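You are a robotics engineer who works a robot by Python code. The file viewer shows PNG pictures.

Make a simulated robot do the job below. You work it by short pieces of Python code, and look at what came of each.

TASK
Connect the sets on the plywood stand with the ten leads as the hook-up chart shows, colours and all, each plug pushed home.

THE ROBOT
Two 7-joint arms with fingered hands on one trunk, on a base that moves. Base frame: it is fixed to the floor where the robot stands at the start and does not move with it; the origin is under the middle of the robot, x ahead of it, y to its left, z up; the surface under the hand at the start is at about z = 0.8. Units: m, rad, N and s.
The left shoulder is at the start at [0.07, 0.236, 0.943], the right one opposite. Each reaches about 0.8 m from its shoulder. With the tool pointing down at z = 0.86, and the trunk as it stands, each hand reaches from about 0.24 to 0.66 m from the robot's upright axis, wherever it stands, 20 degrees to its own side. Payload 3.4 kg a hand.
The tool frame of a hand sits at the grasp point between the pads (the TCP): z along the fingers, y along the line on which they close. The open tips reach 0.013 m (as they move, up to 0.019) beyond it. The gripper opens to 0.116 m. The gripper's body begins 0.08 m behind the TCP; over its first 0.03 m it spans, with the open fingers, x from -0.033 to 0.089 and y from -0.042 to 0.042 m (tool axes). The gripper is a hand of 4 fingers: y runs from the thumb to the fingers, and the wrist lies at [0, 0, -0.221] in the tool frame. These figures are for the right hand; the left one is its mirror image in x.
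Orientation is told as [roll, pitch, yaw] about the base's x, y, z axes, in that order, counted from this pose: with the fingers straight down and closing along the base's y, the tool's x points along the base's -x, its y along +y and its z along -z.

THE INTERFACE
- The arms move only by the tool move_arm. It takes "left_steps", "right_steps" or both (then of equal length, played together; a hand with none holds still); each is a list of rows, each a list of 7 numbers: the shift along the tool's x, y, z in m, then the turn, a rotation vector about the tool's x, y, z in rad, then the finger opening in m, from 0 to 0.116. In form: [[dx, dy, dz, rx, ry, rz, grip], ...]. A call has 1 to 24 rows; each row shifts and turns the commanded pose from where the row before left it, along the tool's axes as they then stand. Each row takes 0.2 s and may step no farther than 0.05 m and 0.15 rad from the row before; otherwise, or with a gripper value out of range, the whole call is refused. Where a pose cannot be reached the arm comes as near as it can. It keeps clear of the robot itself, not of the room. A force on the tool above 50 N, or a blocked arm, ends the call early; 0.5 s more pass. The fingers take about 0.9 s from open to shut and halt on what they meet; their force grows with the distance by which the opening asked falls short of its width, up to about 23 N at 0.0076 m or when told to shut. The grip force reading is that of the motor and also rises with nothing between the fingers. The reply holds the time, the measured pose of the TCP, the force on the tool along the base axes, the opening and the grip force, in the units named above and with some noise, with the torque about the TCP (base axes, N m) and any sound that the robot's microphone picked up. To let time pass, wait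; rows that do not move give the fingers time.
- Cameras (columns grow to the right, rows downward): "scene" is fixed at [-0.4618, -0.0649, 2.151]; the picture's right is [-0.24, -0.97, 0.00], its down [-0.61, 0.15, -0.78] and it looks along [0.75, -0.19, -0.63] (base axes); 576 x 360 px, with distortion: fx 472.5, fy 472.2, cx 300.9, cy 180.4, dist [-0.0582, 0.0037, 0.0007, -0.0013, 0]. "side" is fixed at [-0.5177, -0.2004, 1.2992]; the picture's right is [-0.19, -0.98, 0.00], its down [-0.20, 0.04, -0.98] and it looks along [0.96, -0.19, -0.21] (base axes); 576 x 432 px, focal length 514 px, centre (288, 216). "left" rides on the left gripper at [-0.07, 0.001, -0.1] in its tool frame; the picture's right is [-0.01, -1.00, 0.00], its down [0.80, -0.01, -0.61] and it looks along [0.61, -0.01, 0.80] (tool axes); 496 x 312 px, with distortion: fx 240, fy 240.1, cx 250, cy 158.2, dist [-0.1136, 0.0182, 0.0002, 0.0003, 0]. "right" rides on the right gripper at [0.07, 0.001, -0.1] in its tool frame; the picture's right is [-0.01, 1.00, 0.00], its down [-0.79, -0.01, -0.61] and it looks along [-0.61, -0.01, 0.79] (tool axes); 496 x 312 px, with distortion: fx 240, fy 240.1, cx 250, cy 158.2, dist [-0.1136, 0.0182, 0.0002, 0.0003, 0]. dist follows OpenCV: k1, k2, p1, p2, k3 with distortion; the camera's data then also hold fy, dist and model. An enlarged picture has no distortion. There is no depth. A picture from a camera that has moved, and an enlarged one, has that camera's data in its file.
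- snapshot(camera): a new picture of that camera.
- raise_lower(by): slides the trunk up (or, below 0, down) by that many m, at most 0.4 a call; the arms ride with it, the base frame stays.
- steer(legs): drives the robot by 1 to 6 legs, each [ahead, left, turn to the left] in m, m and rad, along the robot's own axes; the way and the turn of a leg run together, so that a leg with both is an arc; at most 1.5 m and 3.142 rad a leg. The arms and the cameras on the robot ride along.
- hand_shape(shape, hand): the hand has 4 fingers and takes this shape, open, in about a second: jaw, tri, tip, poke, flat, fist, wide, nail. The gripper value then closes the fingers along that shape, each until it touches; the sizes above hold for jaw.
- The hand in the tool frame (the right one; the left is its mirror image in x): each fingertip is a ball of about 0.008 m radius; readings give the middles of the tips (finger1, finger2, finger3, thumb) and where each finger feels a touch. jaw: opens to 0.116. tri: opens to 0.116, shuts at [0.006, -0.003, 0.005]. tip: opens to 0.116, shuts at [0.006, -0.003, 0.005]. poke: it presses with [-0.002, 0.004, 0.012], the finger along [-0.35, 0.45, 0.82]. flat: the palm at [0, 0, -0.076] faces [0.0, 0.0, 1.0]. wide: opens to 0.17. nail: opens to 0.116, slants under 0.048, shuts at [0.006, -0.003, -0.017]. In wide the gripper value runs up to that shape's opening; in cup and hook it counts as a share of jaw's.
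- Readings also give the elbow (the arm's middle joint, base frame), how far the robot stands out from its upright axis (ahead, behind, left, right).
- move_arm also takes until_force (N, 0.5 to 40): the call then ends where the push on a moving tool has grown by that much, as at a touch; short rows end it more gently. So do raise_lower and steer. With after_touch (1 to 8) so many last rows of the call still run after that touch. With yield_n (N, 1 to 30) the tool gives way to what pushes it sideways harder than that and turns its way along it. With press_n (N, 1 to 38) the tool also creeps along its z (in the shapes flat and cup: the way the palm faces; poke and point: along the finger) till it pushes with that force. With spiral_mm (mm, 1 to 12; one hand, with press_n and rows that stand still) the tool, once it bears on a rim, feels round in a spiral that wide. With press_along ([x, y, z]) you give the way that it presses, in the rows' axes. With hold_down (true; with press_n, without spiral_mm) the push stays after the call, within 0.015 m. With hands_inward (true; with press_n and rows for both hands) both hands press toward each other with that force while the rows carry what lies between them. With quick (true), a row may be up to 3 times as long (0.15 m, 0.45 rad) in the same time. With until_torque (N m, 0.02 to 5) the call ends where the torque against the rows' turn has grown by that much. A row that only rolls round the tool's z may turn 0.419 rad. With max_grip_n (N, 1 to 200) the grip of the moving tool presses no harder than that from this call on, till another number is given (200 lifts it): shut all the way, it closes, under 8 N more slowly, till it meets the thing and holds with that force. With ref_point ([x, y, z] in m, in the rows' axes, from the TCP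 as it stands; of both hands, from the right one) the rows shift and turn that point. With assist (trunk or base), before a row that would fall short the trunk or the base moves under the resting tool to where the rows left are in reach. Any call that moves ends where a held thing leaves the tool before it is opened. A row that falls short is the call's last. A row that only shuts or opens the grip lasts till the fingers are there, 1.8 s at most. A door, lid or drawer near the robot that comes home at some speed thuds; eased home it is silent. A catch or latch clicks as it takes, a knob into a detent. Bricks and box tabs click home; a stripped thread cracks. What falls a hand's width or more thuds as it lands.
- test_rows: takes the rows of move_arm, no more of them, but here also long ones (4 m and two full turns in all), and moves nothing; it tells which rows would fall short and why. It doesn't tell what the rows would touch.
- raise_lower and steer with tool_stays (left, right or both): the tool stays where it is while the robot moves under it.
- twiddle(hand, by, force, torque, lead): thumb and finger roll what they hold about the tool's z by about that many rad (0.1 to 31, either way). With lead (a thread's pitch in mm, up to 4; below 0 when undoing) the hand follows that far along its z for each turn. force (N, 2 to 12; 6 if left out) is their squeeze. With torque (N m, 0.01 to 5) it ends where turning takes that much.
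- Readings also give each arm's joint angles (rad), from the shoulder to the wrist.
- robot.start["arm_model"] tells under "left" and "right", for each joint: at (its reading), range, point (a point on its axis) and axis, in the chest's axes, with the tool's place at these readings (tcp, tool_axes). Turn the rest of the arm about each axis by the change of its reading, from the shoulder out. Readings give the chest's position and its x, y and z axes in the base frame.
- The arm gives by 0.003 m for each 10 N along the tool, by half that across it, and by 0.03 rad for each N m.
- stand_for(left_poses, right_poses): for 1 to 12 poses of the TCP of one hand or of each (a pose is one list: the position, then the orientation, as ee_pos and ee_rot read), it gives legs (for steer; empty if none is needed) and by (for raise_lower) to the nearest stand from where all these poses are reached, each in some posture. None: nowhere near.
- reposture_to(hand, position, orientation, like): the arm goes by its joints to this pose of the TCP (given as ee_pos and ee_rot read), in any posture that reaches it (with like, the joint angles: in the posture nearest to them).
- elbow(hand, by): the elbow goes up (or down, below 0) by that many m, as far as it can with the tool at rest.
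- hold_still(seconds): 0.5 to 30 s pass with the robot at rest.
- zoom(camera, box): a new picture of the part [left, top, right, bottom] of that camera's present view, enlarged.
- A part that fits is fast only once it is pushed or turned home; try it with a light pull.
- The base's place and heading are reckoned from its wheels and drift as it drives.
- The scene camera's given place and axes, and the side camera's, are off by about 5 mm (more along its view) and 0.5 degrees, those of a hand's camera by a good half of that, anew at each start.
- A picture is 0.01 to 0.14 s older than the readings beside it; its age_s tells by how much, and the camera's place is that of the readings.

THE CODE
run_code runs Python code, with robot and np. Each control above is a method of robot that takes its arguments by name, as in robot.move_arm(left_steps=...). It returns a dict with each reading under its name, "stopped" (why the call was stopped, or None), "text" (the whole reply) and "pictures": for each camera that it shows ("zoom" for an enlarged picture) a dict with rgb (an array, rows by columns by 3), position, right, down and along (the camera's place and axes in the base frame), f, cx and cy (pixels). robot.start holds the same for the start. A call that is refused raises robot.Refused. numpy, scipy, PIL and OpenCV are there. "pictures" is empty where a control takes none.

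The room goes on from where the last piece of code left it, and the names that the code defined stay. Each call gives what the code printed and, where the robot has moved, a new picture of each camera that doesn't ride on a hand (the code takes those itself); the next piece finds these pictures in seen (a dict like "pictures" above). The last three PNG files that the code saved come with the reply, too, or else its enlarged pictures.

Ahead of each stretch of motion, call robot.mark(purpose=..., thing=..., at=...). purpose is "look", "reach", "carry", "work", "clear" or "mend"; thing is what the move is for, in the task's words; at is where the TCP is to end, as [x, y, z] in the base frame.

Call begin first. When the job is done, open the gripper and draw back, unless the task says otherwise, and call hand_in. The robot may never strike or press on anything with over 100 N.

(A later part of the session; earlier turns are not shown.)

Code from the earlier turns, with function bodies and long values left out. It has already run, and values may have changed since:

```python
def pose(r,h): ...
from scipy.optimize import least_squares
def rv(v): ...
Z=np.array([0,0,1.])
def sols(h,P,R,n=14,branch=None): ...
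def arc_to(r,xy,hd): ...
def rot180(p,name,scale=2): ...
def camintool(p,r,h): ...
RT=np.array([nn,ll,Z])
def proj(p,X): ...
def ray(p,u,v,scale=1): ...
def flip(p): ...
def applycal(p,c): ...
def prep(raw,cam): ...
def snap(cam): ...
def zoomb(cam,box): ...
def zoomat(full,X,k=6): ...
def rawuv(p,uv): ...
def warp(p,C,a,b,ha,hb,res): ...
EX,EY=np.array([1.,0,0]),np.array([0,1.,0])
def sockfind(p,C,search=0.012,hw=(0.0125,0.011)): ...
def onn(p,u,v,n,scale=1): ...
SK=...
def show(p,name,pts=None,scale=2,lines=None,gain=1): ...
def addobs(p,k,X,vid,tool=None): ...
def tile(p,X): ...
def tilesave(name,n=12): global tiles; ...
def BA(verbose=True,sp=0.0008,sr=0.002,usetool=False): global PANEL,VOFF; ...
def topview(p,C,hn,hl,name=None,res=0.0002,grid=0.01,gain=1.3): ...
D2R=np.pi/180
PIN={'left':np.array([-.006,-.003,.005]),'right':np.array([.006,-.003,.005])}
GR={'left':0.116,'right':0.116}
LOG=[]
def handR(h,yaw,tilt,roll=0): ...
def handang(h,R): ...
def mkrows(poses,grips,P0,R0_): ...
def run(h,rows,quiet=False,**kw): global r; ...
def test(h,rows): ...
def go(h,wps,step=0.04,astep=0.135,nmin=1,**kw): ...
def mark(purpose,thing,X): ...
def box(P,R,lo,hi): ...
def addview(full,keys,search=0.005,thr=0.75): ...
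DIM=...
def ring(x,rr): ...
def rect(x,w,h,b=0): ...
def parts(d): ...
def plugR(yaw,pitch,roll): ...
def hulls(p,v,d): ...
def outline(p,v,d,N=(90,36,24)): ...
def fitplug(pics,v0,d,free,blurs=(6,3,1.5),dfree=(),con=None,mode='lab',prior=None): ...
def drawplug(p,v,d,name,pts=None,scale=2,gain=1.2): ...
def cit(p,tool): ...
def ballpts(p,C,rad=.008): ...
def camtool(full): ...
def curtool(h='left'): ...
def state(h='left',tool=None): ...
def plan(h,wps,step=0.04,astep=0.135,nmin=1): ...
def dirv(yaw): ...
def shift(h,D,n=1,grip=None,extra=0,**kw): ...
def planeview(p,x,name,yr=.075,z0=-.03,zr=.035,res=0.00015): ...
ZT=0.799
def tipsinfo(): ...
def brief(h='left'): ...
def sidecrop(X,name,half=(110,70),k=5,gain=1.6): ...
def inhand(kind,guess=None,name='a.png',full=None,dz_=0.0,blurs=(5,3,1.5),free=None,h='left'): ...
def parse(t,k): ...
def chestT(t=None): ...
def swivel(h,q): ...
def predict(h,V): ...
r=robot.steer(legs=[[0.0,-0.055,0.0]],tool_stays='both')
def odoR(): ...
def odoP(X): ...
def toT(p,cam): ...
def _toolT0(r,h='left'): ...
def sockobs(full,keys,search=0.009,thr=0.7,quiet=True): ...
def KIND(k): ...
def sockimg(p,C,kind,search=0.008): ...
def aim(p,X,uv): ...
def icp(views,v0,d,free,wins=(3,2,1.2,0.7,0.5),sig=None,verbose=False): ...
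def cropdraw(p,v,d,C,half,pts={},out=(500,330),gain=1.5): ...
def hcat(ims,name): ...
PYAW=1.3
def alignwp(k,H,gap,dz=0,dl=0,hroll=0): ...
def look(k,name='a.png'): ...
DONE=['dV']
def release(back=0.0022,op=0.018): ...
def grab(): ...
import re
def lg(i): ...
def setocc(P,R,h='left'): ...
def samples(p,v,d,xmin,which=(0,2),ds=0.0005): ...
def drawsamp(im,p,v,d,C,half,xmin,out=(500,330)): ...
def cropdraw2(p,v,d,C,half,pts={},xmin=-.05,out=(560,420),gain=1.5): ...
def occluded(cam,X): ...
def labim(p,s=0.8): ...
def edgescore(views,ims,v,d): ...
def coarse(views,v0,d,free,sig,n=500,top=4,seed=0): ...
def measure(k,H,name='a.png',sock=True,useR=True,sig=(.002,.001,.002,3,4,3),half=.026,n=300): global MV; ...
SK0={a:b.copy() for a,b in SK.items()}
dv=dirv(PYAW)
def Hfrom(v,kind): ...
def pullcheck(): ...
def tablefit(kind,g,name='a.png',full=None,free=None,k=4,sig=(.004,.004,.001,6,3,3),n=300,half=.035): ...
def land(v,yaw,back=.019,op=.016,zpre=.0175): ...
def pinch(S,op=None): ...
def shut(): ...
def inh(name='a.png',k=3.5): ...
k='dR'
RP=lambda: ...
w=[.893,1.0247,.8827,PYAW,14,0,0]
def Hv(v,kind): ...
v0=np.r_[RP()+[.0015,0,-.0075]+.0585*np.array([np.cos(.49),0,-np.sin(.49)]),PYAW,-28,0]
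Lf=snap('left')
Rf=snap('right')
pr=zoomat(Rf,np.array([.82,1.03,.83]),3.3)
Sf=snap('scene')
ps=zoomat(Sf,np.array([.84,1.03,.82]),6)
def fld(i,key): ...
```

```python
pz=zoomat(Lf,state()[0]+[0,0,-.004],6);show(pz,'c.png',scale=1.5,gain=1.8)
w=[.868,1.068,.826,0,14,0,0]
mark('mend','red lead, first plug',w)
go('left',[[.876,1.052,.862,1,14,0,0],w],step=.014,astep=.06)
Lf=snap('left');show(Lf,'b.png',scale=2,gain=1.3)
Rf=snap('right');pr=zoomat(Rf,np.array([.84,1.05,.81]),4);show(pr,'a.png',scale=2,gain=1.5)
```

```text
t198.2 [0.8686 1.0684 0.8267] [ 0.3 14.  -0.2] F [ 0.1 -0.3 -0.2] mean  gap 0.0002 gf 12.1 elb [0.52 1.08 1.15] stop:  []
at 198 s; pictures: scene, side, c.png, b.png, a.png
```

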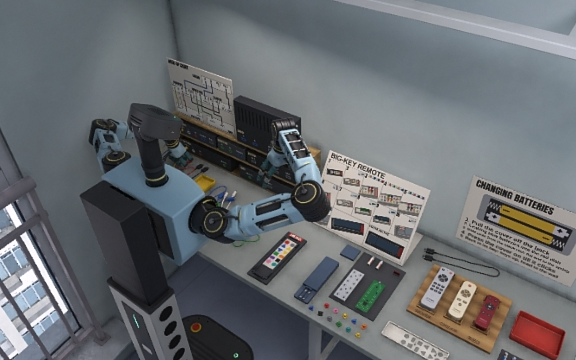

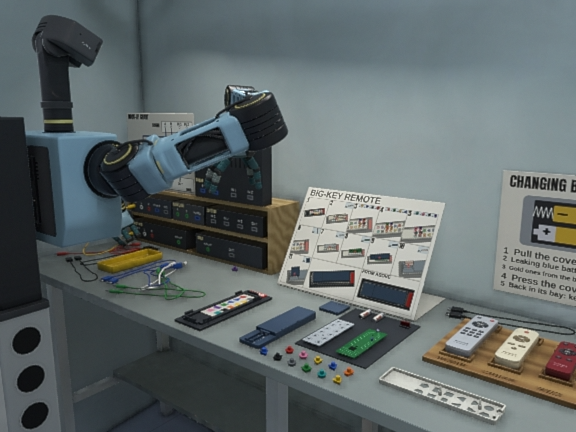

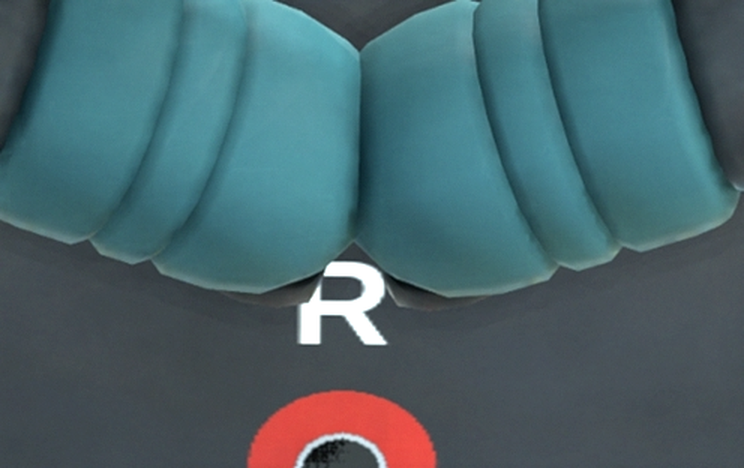

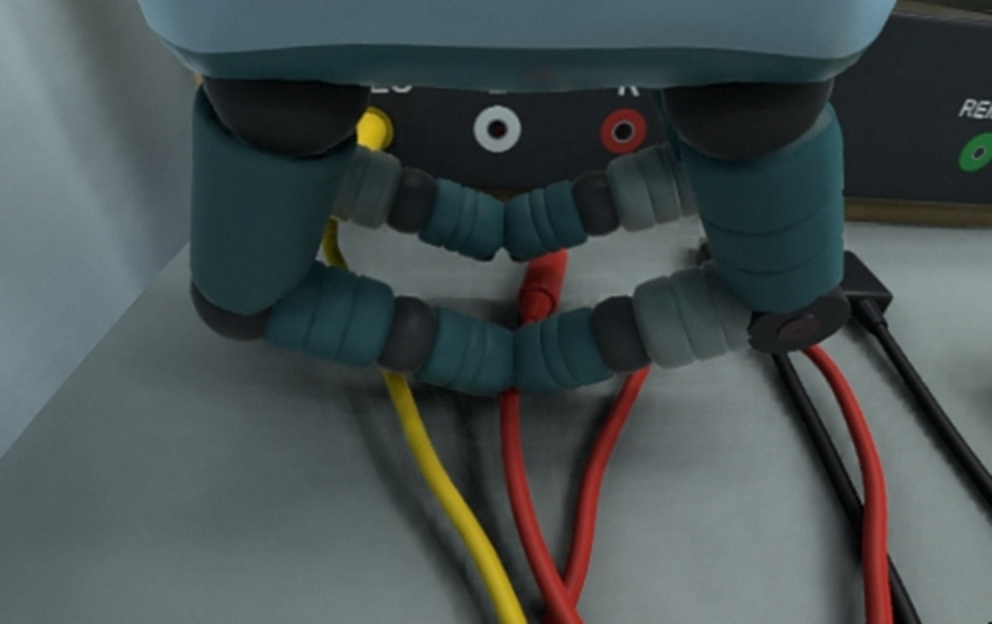

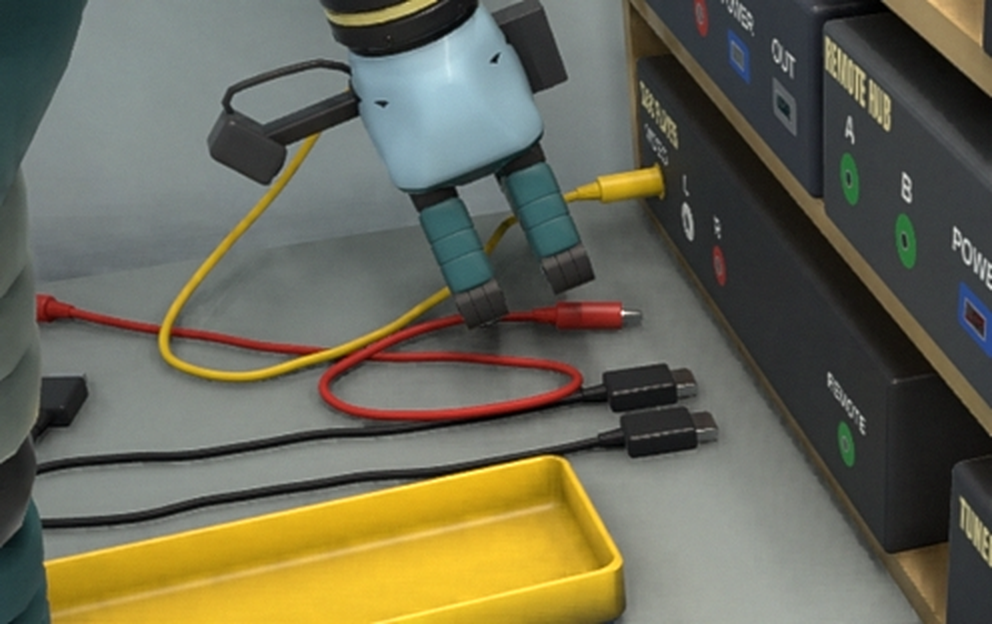

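```python
shift('left',[0,0,0],n=1,grip=.013)
go('left',[[.8625,1.0605,.821,-12,0,0,.013]],step=.008,astep=.06)
Lf=snap('left');v=tablefit('rca',[.893,1.052,-17],full=Lf,k=3)
topview(Lf,[.85,1.06,ZT+.003],.07,.06,'b.png',res=.0002)
```

```text
t199.2 [0.8683 1.0683 0.8265] [ 0.3 14.  -0.2] F [0.1 0.2 0.2] mean [-0.2  0.   0.1] gap 0.0131 gf 0.1 elb [0.52 1.08 1.15] stop:  []
t201.2 [0.861  1.0602 0.819 ] [-11.9  -0.    0.2] F [ 0.1 -0.3  0.1] mean  gap 0.0132 gf 0.1 elb [0.56 1.06 1.15] stop:  []
on table [  0.8834   1.0572   0.805  -21.3441   0.       0.    ] [(72, 0.16, 0.05)] 0.35
at 201 s; pictures: scene, side, a.png, b.png
```

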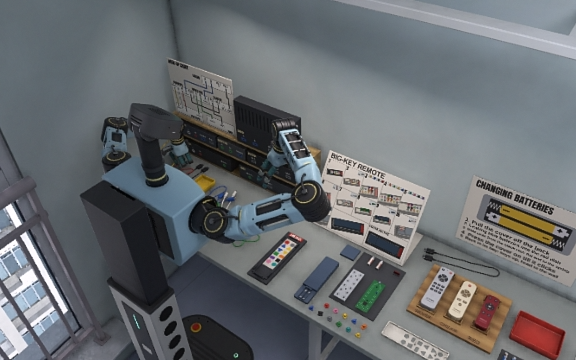

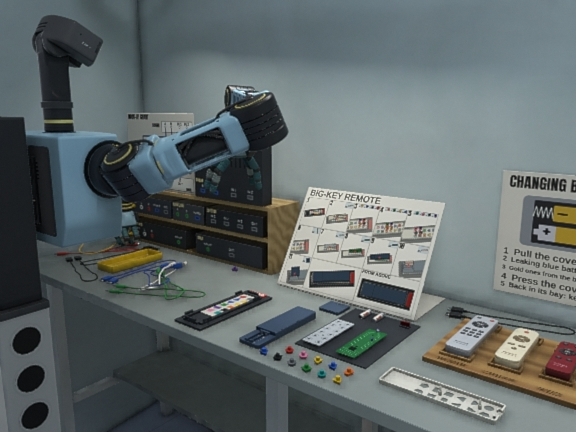

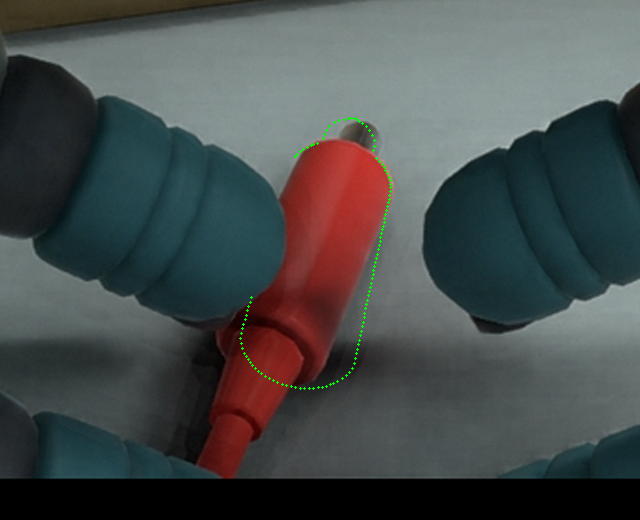

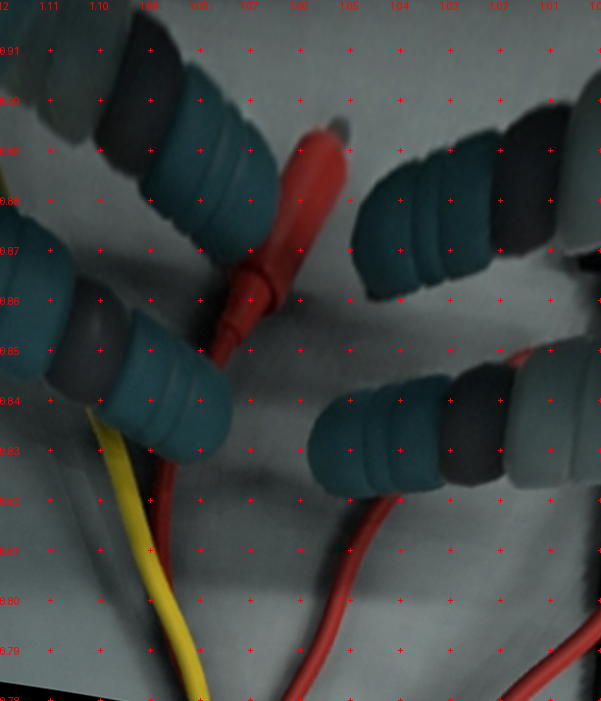

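```python
v=tablefit('rca',[.884,1.057,-33],full=Lf,k=3,sig=(.002,.002,.001,4,3,3))
Rf=snap('right');pr=zoomat(Rf,np.array([.84,1.08,.81]),6);show(pr,'b.png',scale=2,gain=1.5)
pz=zoomat(Lf,np.array([.815,1.085,.803]),3);show(pz,'c.png',scale=1.6,gain=1.6)
```

```text
on table [  0.8832   1.057    0.805  -28.7043   0.       0.    ] [(105, 0.1, 0.01)] 0.59
at 201 s; pictures: a.png, b.png, c.png
```

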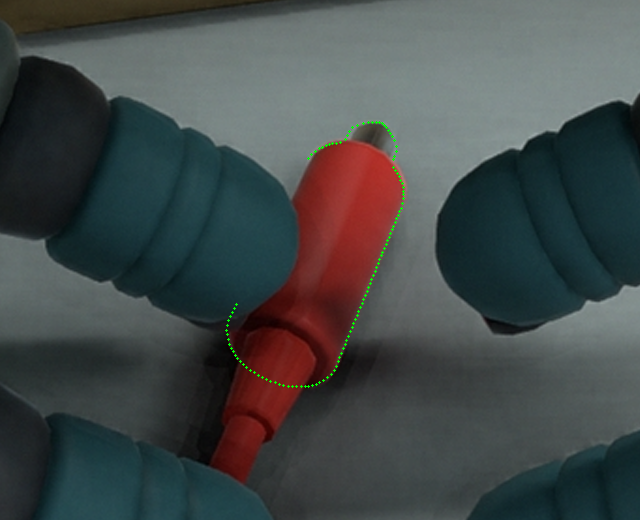

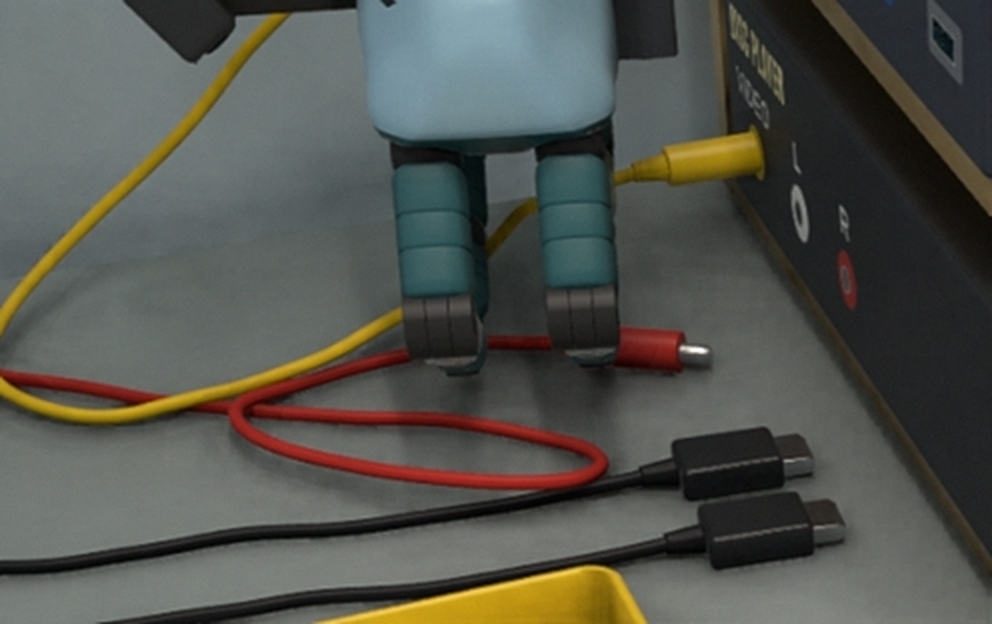

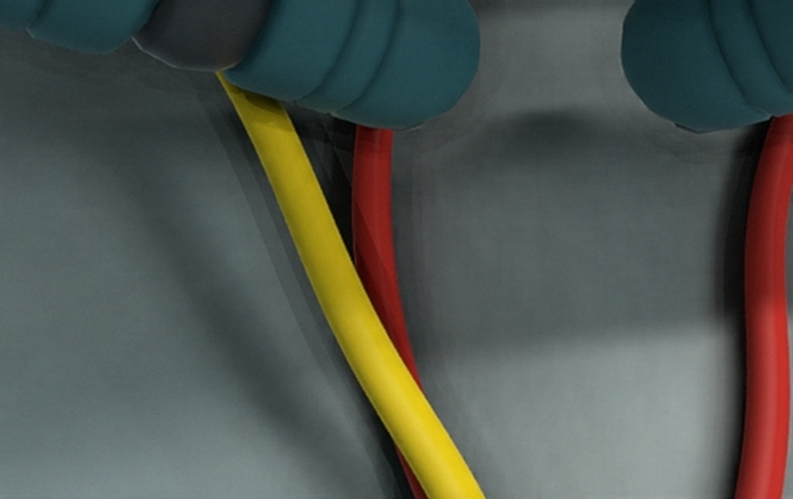

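```python
S=v[:3]-.0325*dirv(v[3]);mark('reach','red lead, first plug',[S[0],S[1],ZT+.009])
go('left',[[.857,1.066,.821,-11,-1.5,0,.011],[S[0],S[1],.8175,-10,-3,0,.010]],step=.007,astep=.06)
pinch(S);tipsinfo();inh('a.png',2.2)
```

```text
t202.6 [0.8543 1.0706 0.8178] [-10.4  -2.9   0.2] F [ 0.9 -0.6 -0.4] mean  gap 0.0096 gf 0.1 elb [0.56 1.06 1.15] stop:  []
t204.8 [0.8557 1.0747 0.8102] [-10.3  -2.8   0.2] F [-0.7 -0.6  1.5] mean  gap 0.0097 gf 0.0 elb [0.57 1.05 1.14] stop: stopped in row 7 (left hand): the force on the tool changed by as much as was asked; the c []
   tips [[-0.0196, 0.0135, -0.0179], [0.0194, 0.0128, -0.0175], [0.0187, -0.0133, -0.0173], [-0.0188, -0.0133, -0.017]] touch None
at 205 s; pictures: scene, side, a.png
```

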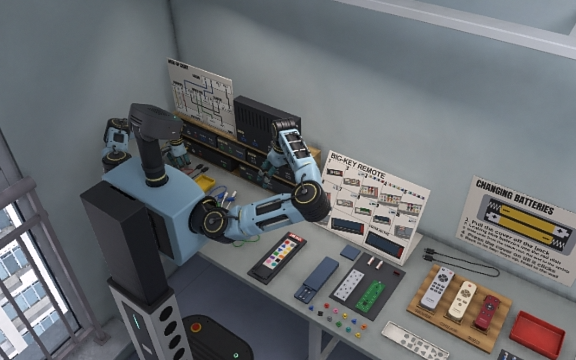

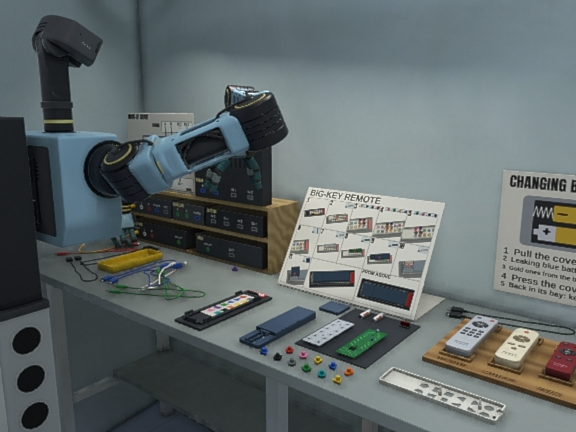

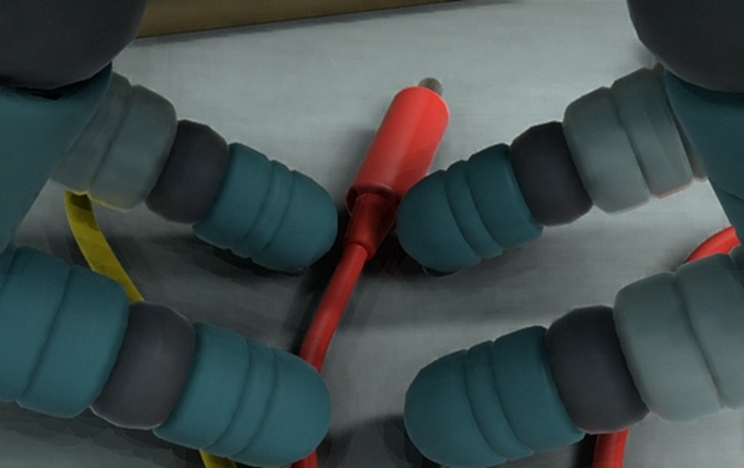

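```python
shift('left',[0,0,0],n=1,grip=0.0,press_n=4,max_grip_n=6,extra=2);tipsinfo()
shift('left',[0,0,0],n=3,grip=0.0,press_n=4,max_grip_n=22);tipsinfo();inh('a.png',2.2)
```

```text
t206.3 [0.8559 1.0741 0.8079] [-10.4  -2.8   0.2] F [0.1 1.4 3. ] mean [0.5 0.8 3.4] gap 0.0002 gf 5.0 elb [0.57 1.05 1.14] stop:  []
   tips [[-0.0186, 0.0054, -0.0165], [0.0183, 0.0067, -0.0189], [0.0186, -0.0071, -0.0186], [-0.0184, -0.0052, -0.0177]] touch [None, [0.0208, 0.0021, -0.0132], [0.0207, -0.0027, -0.0134], None]
t207.7 [0.8559 1.074  0.8079] [-10.4  -2.8   0.2] F [-0.8  0.7  4.6] mean [-0.9  0.5  4.5] gap 0.0002 gf 10.0 elb [0.57 1.05 1.14] stop:  []
   tips [[-0.0186, 0.0054, -0.0165], [0.0188, 0.0057, -0.0185], [0.0186, -0.0071, -0.0186], [-0.0184, -0.0052, -0.0177]] touch [None, [0.021, 0.0019, -0.0139], [0.0195, -0.0027, -0.0127], None]
at 208 s; pictures: scene, side, a.png
```

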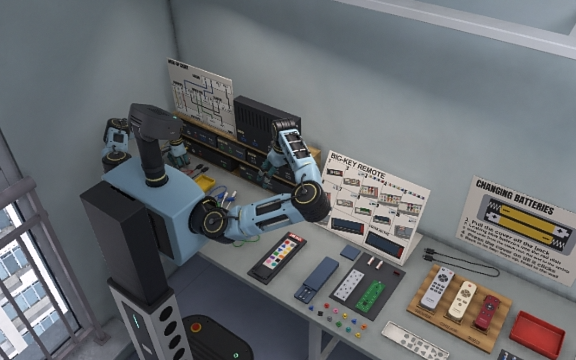

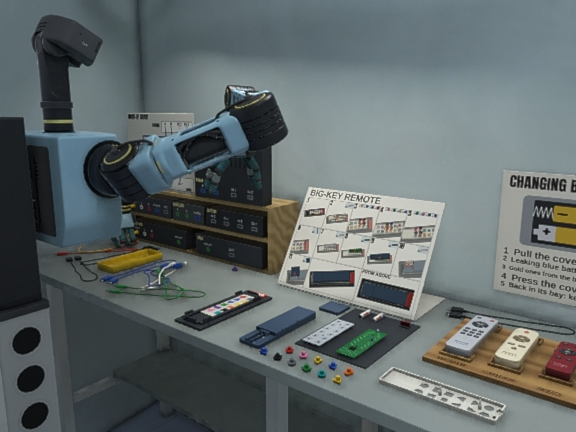

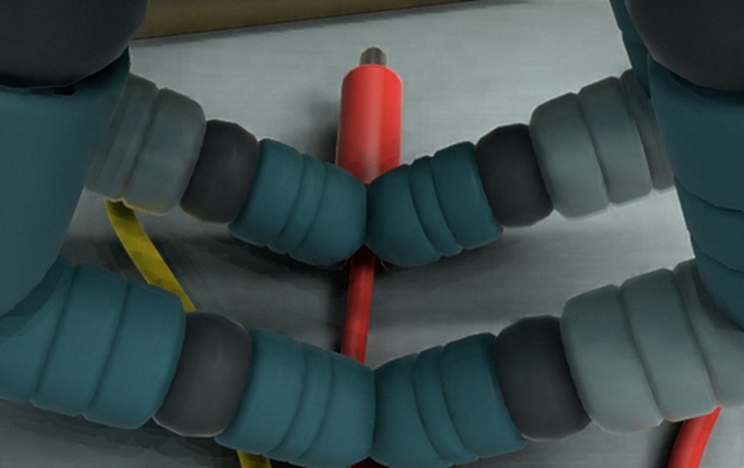

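```python
shift('left',[0,0,0],n=3,grip=0.0,max_grip_n=22);tipsinfo()
pre=[*(SK[k]-dirv(PYAW)*.065+[0,0,.003]),PYAW,4,0,0]
mark('carry','red lead to disc player R socket',pre)
shift('left',[0,0,.024],n=4);tipsinfo();inh('a.png',2.2)
Rf=snap('right');pr=zoomat(Rf,state()[0],6);show(pr,'b.png',scale=2,gain=1.5)
```

```text
t209.0 [0.856  1.0739 0.8077] [-10.4  -2.8   0.2] F [0.1 0.  4.6] mean [-0.6  0.4  4.2] gap 0.0002 gf 19.7 elb [0.57 1.05 1.14] stop:  []
   tips [[-0.0191, 0.0045, -0.0169], [0.0192, 0.0062, -0.0191], [0.0197, -0.0062, -0.0191], [-0.0192, -0.0044, -0.0181]] touch [None, [0.0216, 0.0015, -0.0128], [0.0198, -0.0023, -0.0113], None]
t210.5 [0.8559 1.0753 0.8316] [-10.4  -2.9   0.1] F [-0.1 -0.   0.1] mean  gap 0.0002 gf 22.7 elb [0.56 1.06 1.15] stop:  []
   tips [[-0.0191, 0.0045, -0.0169], [0.0192, 0.006, -0.0181], [0.0197, -0.0062, -0.0191], [-0.0192, -0.0044, -0.0181]] touch [None, [0.0214, 0.0021, -0.0113], [0.0202, -0.0021, -0.012], None]
at 210 s; pictures: scene, side, a.png, b.png
```

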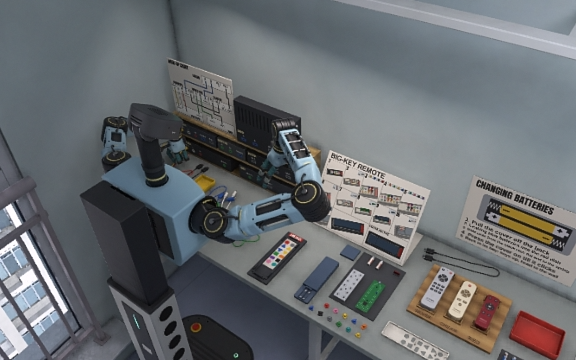

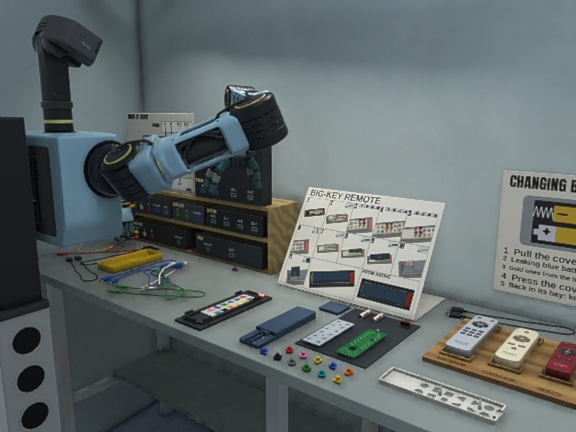

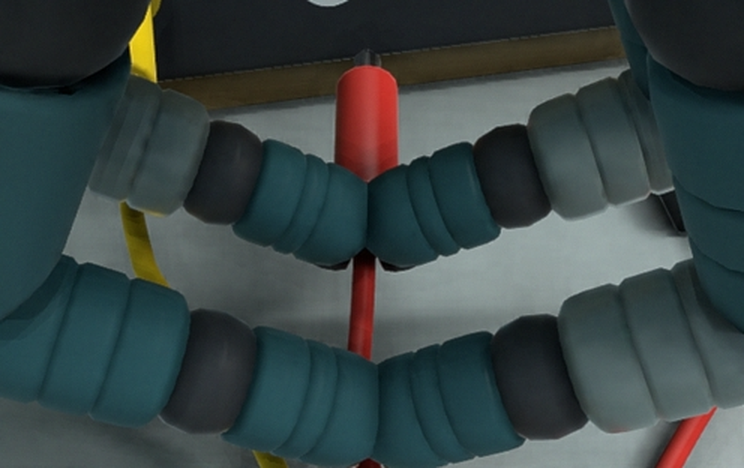

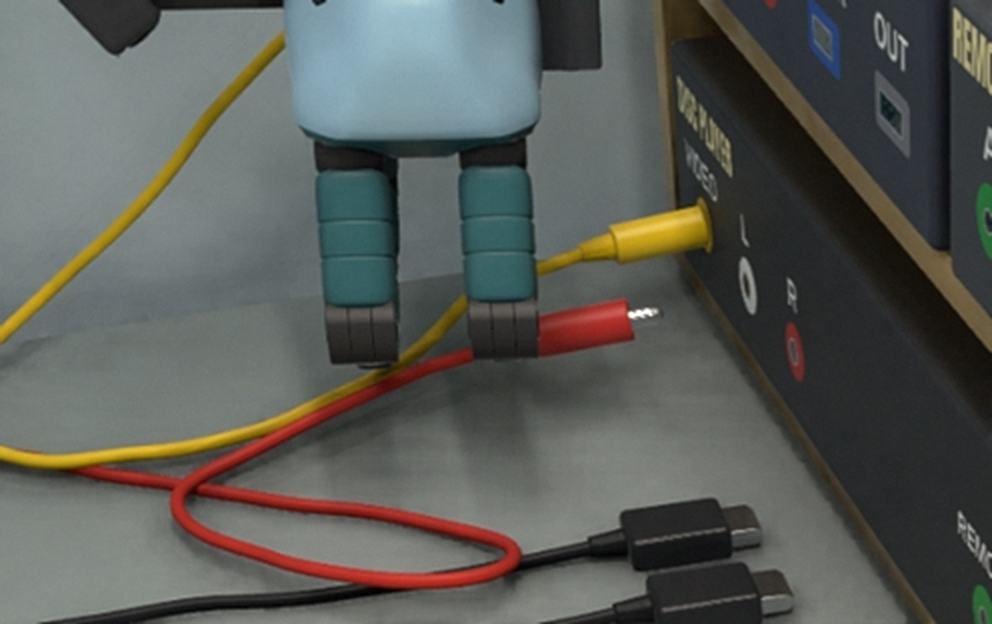

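```python
pre=[*(SK[k]-dirv(PYAW)*.063+[0,0,.003]),PYAW,2,0,0]
go('left',[pre],step=.014,astep=.06);tipsinfo()
H0=dict(front=PIN['left']+[.031,0,.003],R=np.diag([1,-1,-1])@plugR(0,5,0),kind='rca')
H,v=measure(k,H0,sig=(.002,.001,.002,3,4,3))
P,R=curtool();Rf=snap('right');pr=zoomat(Rf,P+R@np.array([.03,0,-.09]),4)
show(pr,'b.png',scale=2,gain=1.5,pts={str((x,z)):P+R@np.array([x,0,z]) for x in(.033,.045,.057) for z in(-.09,-.12)})
```

```text
t212.1 [0.8637 1.0222 0.8385] [1.6 1.9 0. ] F [-0.9 -1.1 -0.5] mean  gap 0.0002 gf 21.9 elb [0.56 1.06 1.15] stop:  []
   tips [[-0.0191, 0.0045, -0.0169], [0.0192, 0.006, -0.0181], [0.0197, -0.0062, -0.0191], [-0.0192, -0.0044, -0.0181]] touch [None, [0.0211, 0.0022, -0.0121], [0.0197, -0.0033, -0.012], None]
socket not found
right cam socket [1.  1.8] 0.77
in hand [32.8 -0.5  0.9] [-0.1  6.5 -0. ] | world ang [1.4 8.5 0. ] | socket-tip (ahead,left,up) [21.2  1.3 -5.3] [(71, 0.05, 0.05), (112, 0.2, 0.11)] 1.3
at 212 s; pictures: scene, side, a.png, b.png
```

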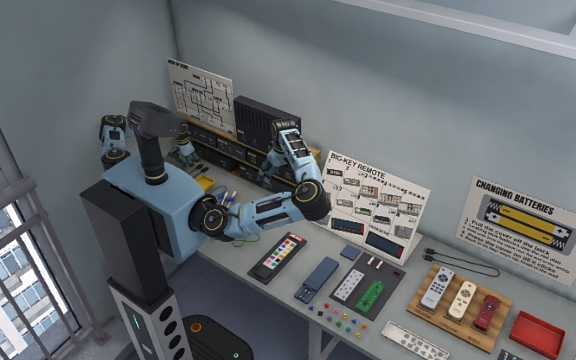

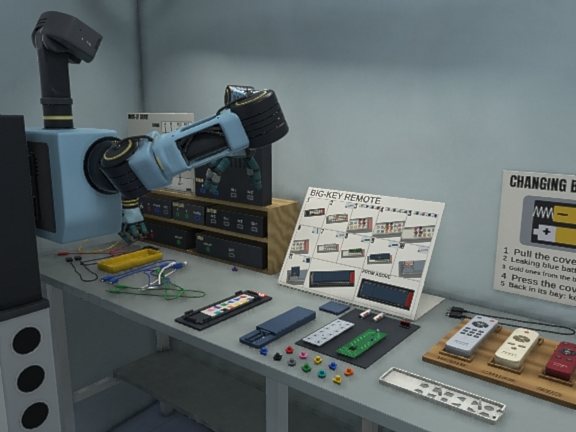

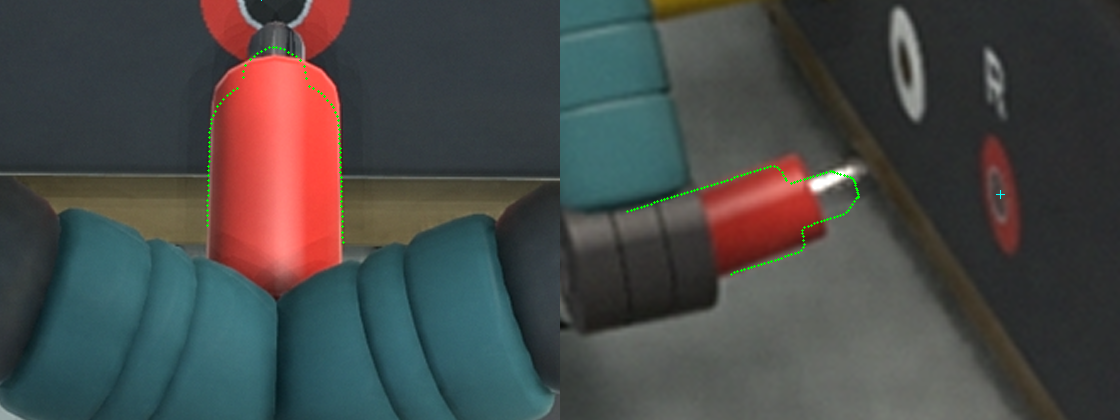

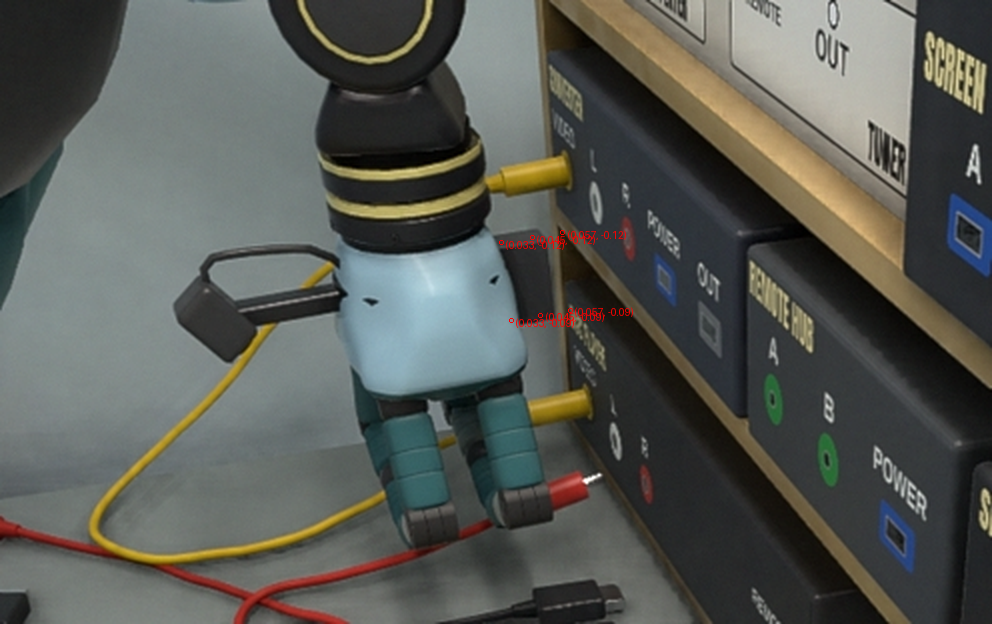

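```python
H0=dict(front=PIN['left']+[.036,-.0005,.0003],R=np.diag([1,-1,-1])@plugR(0,6.5,0),kind='rca')
H,v=measure(k,H0,sock=False,sig=(.001,.0007,.001,2,2,3),n=150)
def alignwp2(k,H,gap,tilt,dz=0,dl=0):
    d=DIM[H['kind']];dv=dirv(PYAW)
    ya=least_squares(lambda x:(handR('left',x[0],tilt,0)@H['R'][:,0])@np.cross(Z,dv),[PYAW]).x[0];R=handR('left',ya,tilt,0)
    ax=R@H['R'][:,0];rt=d.get('rt',.002)
    c=SK[k]-dv*(gap+rt)+Z*dz+EY*dl;front=c-ax*(d['Lt']-rt);P=front-R@H['front']
    return [*(P+R@PIN['left']),ya,tilt,0,GR['left']]
print(alignwp2(k,H,.004,1),state())
```

```text
right cam socket [1.2 2.4] 0.75
in hand [35.5 -0.4  0.1] [-0.5  7.7 -0. ] | world ang [1.1 9.6 0. ] | socket-tip (ahead,left,up) [18.5  1.4 -6.4] [(97, 0.04, 0.04), (128, 0.2, 0.06)] 1.48
[np.float64(0.8781034416724233), np.float64(1.0237017548313196), np.float64(0.833277574707886), np.float64(1.7877410112988823), 1, 0, 0.0] (array([0.8637, 1.0222, 0.8385]), array([1.5958, 1.9432, 0.0287]))
at 212 s; pictures: a.png
```

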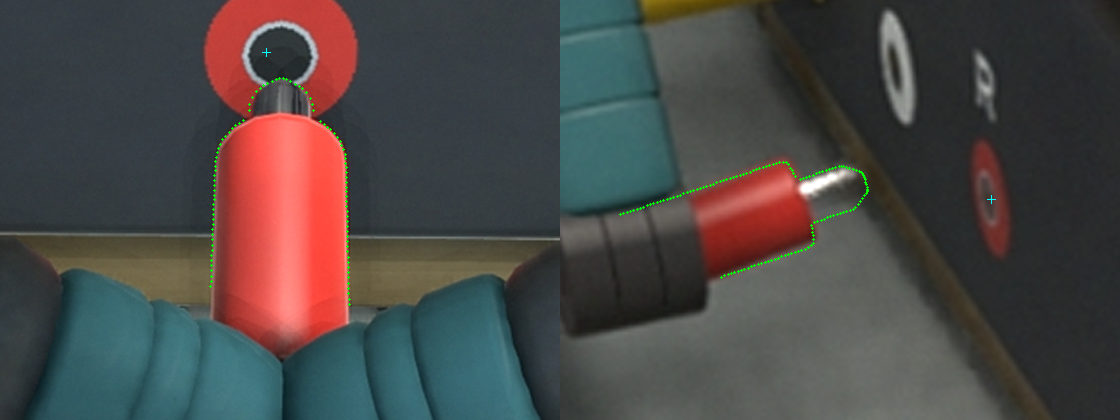

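```python
SK[k]=SK[k]+[0,-.0015,-.0003]
w=alignwp2(k,H,.004,1);mark('carry','red lead to disc player R socket',w)
go('left',[w],step=.008,astep=.05)
H,v=measure(k,H,sock=False,sig=(.001,.0007,.001,2,2,3),n=100)
```

```text
t213.0 [0.879  1.0229 0.8321] [ 1.8  0.9 -0.1] F [ 0.4  0.2 -0.5] mean  gap 0.0002 gf 22.0 elb [0.57 1.05 1.15] stop:  []
right cam socket [-14.2   1.3] 0.72
in hand [37.8 -0.4  1.6] [-0.6  6.2 -0. ] | world ang [ 1.2  7.1 -0.1] | socket-tip (ahead,left,up) [ 0.8 -0.6  2.3] [(99, 0.06, -0.03), (111, 0.34, -0.09)] 1.27
at 213 s; pictures: scene, side, a.png
```

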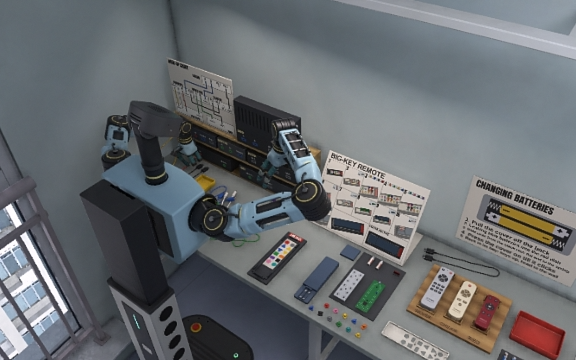

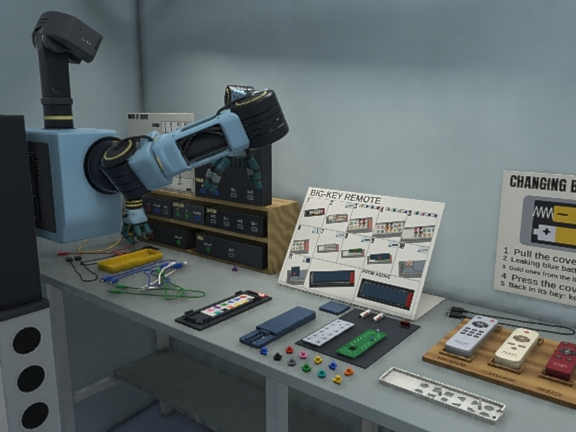

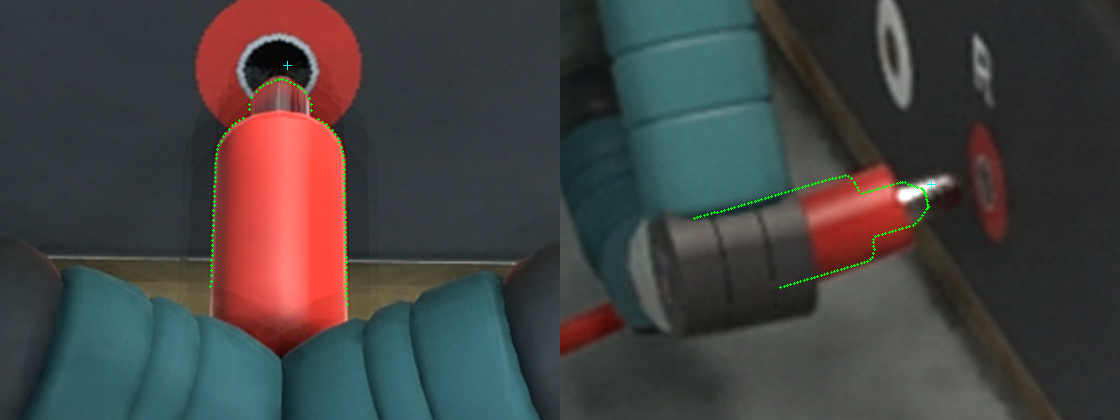

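```python
def relrows(steps,h='left'):
    """steps: (ahead,left,up,dtilt) of the pinch, in mm/deg along the insertion direction"""
    P,R=curtool(h);p=P+R@PIN[h];poses=[];R_=R;lf=np.cross(Z,dv)
    for a,l_,u,dt in steps:
        p=p+(dv*a+lf*l_+Z*u)*.001;R_=rv(-lf*dt*D2R)@R_;poses.append((p-R_@PIN[h],R_))
    return mkrows(poses,[GR[h]]*len(poses),P,R)
mark('work','red plug into disc player R socket',state()[0]+dv*.013+Z*.006)
p0=state()[0]
run('left',relrows([(2.5,.2,.8,0),(2.5,0,.3,0),(2.5,0,1,.5),(1.5,0,2,1),(1,0,2,1)]),until_force=7);tipsinfo();print(np.round((state()[0]-p0)*1000,1))
look(k)
```

```text
t214.7 [0.8861 1.0248 0.8341] [ 1.6  1.9 -0.2] F [-2.4  1.2 -1.7] mean  gap 0.0002 gf 22.2 elb [0.57 1.05 1.15] stop: stopped in row 5 (left hand): the force on the tool changed by as much as was asked; the c []
   tips [[-0.0191, 0.0045, -0.0169], [0.0192, 0.006, -0.0181], [0.0197, -0.0059, -0.0177], [-0.0192, -0.0044, -0.0181]] touch [None, [0.0216, 0.0021, -0.0114], [0.0224, -0.0029, -0.011], None]
[7.1 1.9 2.1]
at 215 s; pictures: scene, side, a.png
```

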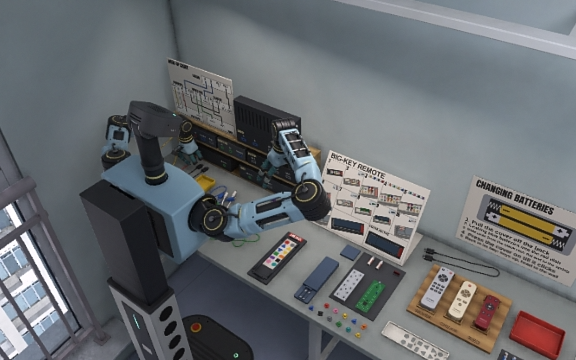

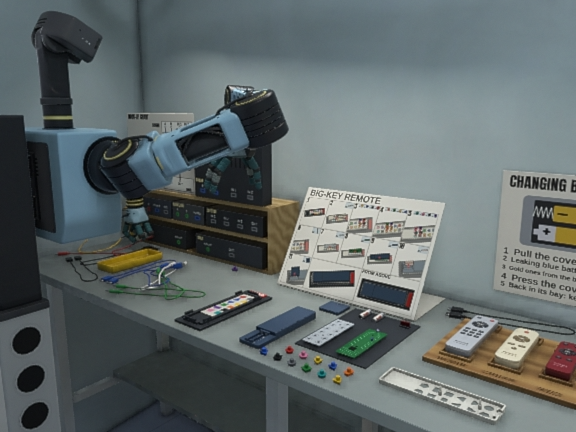

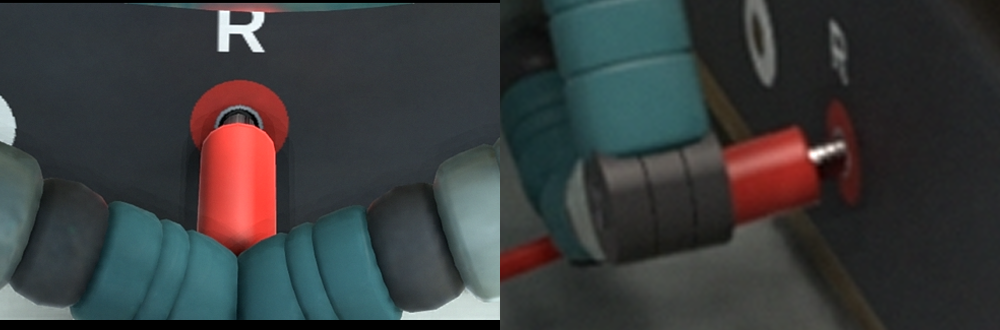

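```python
p0=state()[0]
run('left',relrows([(1,0,2.2,1),(1.5,0,2,1),(3,0,.5,0)]+[(3,0,0,0)]*6),until_force=18);tipsinfo();print(np.round((state()[0]-p0)*1000,1))
look(k)
```

```text
t216.8 [0.893  1.0249 0.8392] [ 1.9  4.3 -0.2] F [-5.2  0.9  0.5] mean  gap 0.0002 gf 21.9 elb [0.57 1.05 1.15] stop: stopped in row 8 (left hand): the force on the tool changed by as much as was asked; the c ['heard: snap']
   tips [[-0.0191, 0.0045, -0.0169], [0.0193, 0.0058, -0.0174], [0.0192, -0.0072, -0.0175], [-0.0192, -0.0044, -0.0181]] touch [None, [0.0223, 0.0032, -0.0101], [0.0219, -0.0028, -0.0109], None]
[6.9 0.1 5. ]
at 217 s; pictures: scene, side, a.png
```

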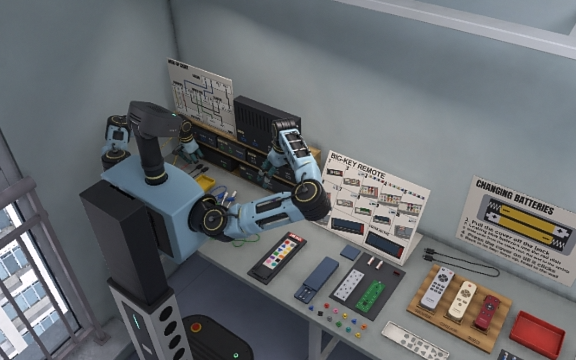

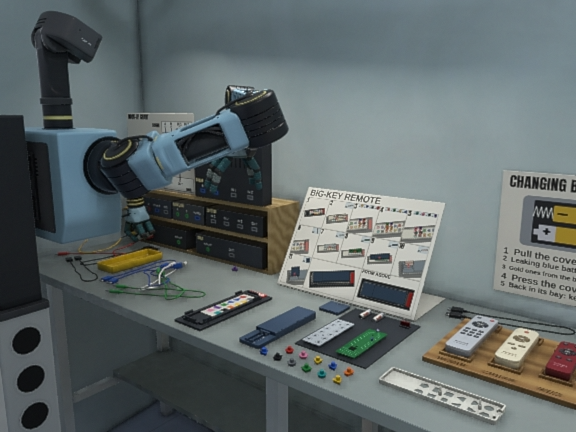

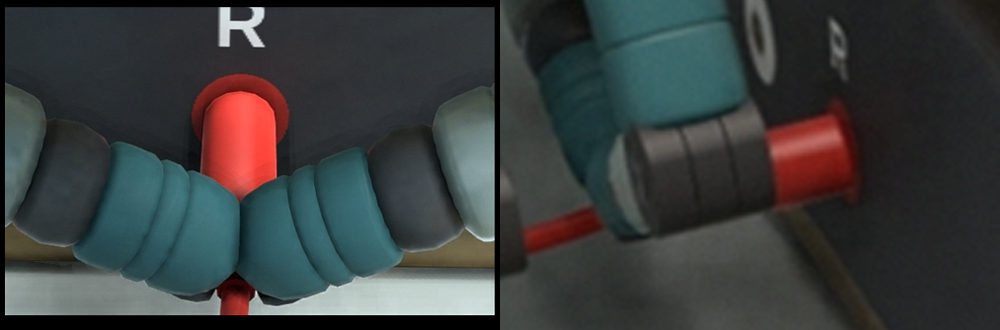

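```python
def pullcheck(N=2.5):
    F=-(RT@np.array(r['left_wrist_force']))@dv
    p0=state()[0];shift('left',-dv*(F+N)/2300,n=1,extra=2)
    print('pull %.1f N, gave %.1f mm'%((RT@np.array(r['left_mean force']))@dv,(state()[0]-p0)@dv*1000))
pullcheck()
mark('clear','red lead',state()[0]+[-.03,0,.04])
release(back=.001,op=.02);brief();DONE.append(k)
look(k)
Rf=snap('right');pr=zoomat(Rf,np.array([.72,.66,ZT]),1.7)
topview(pr,[.71,.66,ZT+.003],.20,.20,'b.png',res=.00038,grid=.02)
```

```text
t217.4 [0.8922 1.0229 0.8403] [ 1.8  4.  -0.2] F [ 3.2  0.5 -0.2] mean [ 1.6  1.5 -0.2] gap 0.0002 gf 21.8 elb [0.57 1.05 1.15] stop:  []
pull 1.7 N, gave -0.8 mm
t218.7 [0.8915 1.0243 0.8394] [ 1.8  4.7 -0.4] F [-0.3  0.4  0. ] mean  gap 0.0205 gf 0.0 elb [0.57 1.05 1.15] stop:  []
at 219 s; pictures: scene, side, a.png, b.png
```

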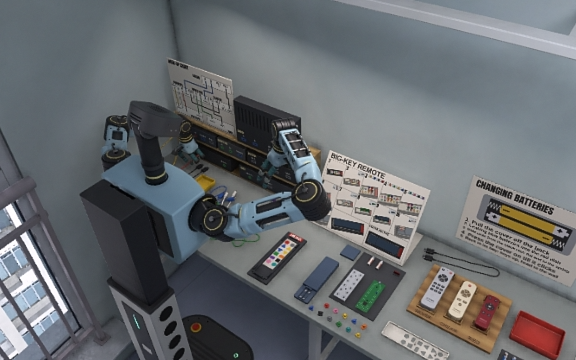

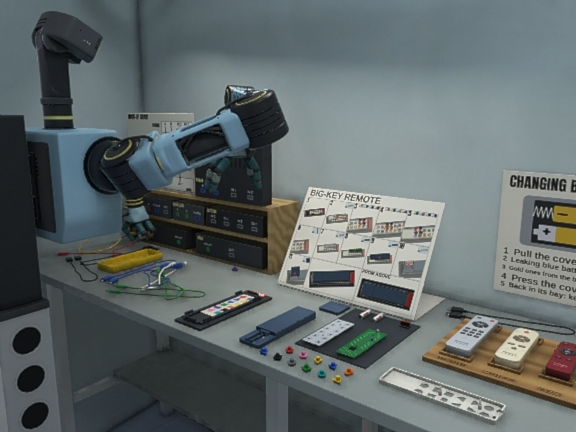

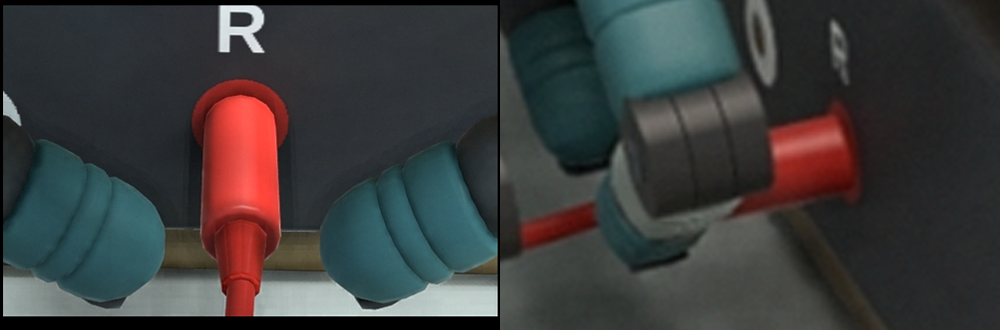

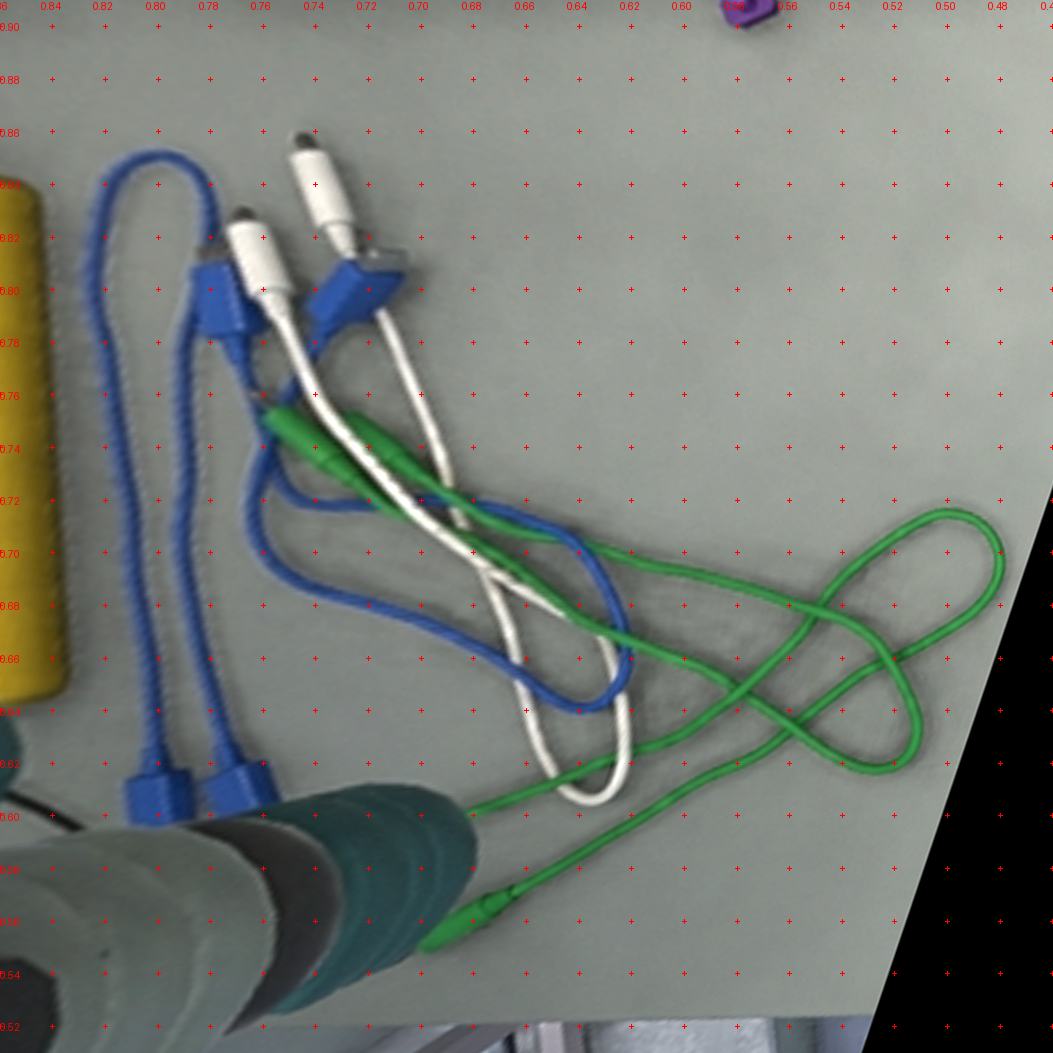

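```python
for nm,X in [('a.png',[.77,.73,ZT]),('b.png',[.665,.65,ZT]),('c.png',[.655,.545,ZT])]:
    pr=zoomat(Rf,np.array(X),4.5);show(pr,nm,scale=2,gain=1.35)
```

```text
at 219 s; pictures: a.png, b.png, c.png
```

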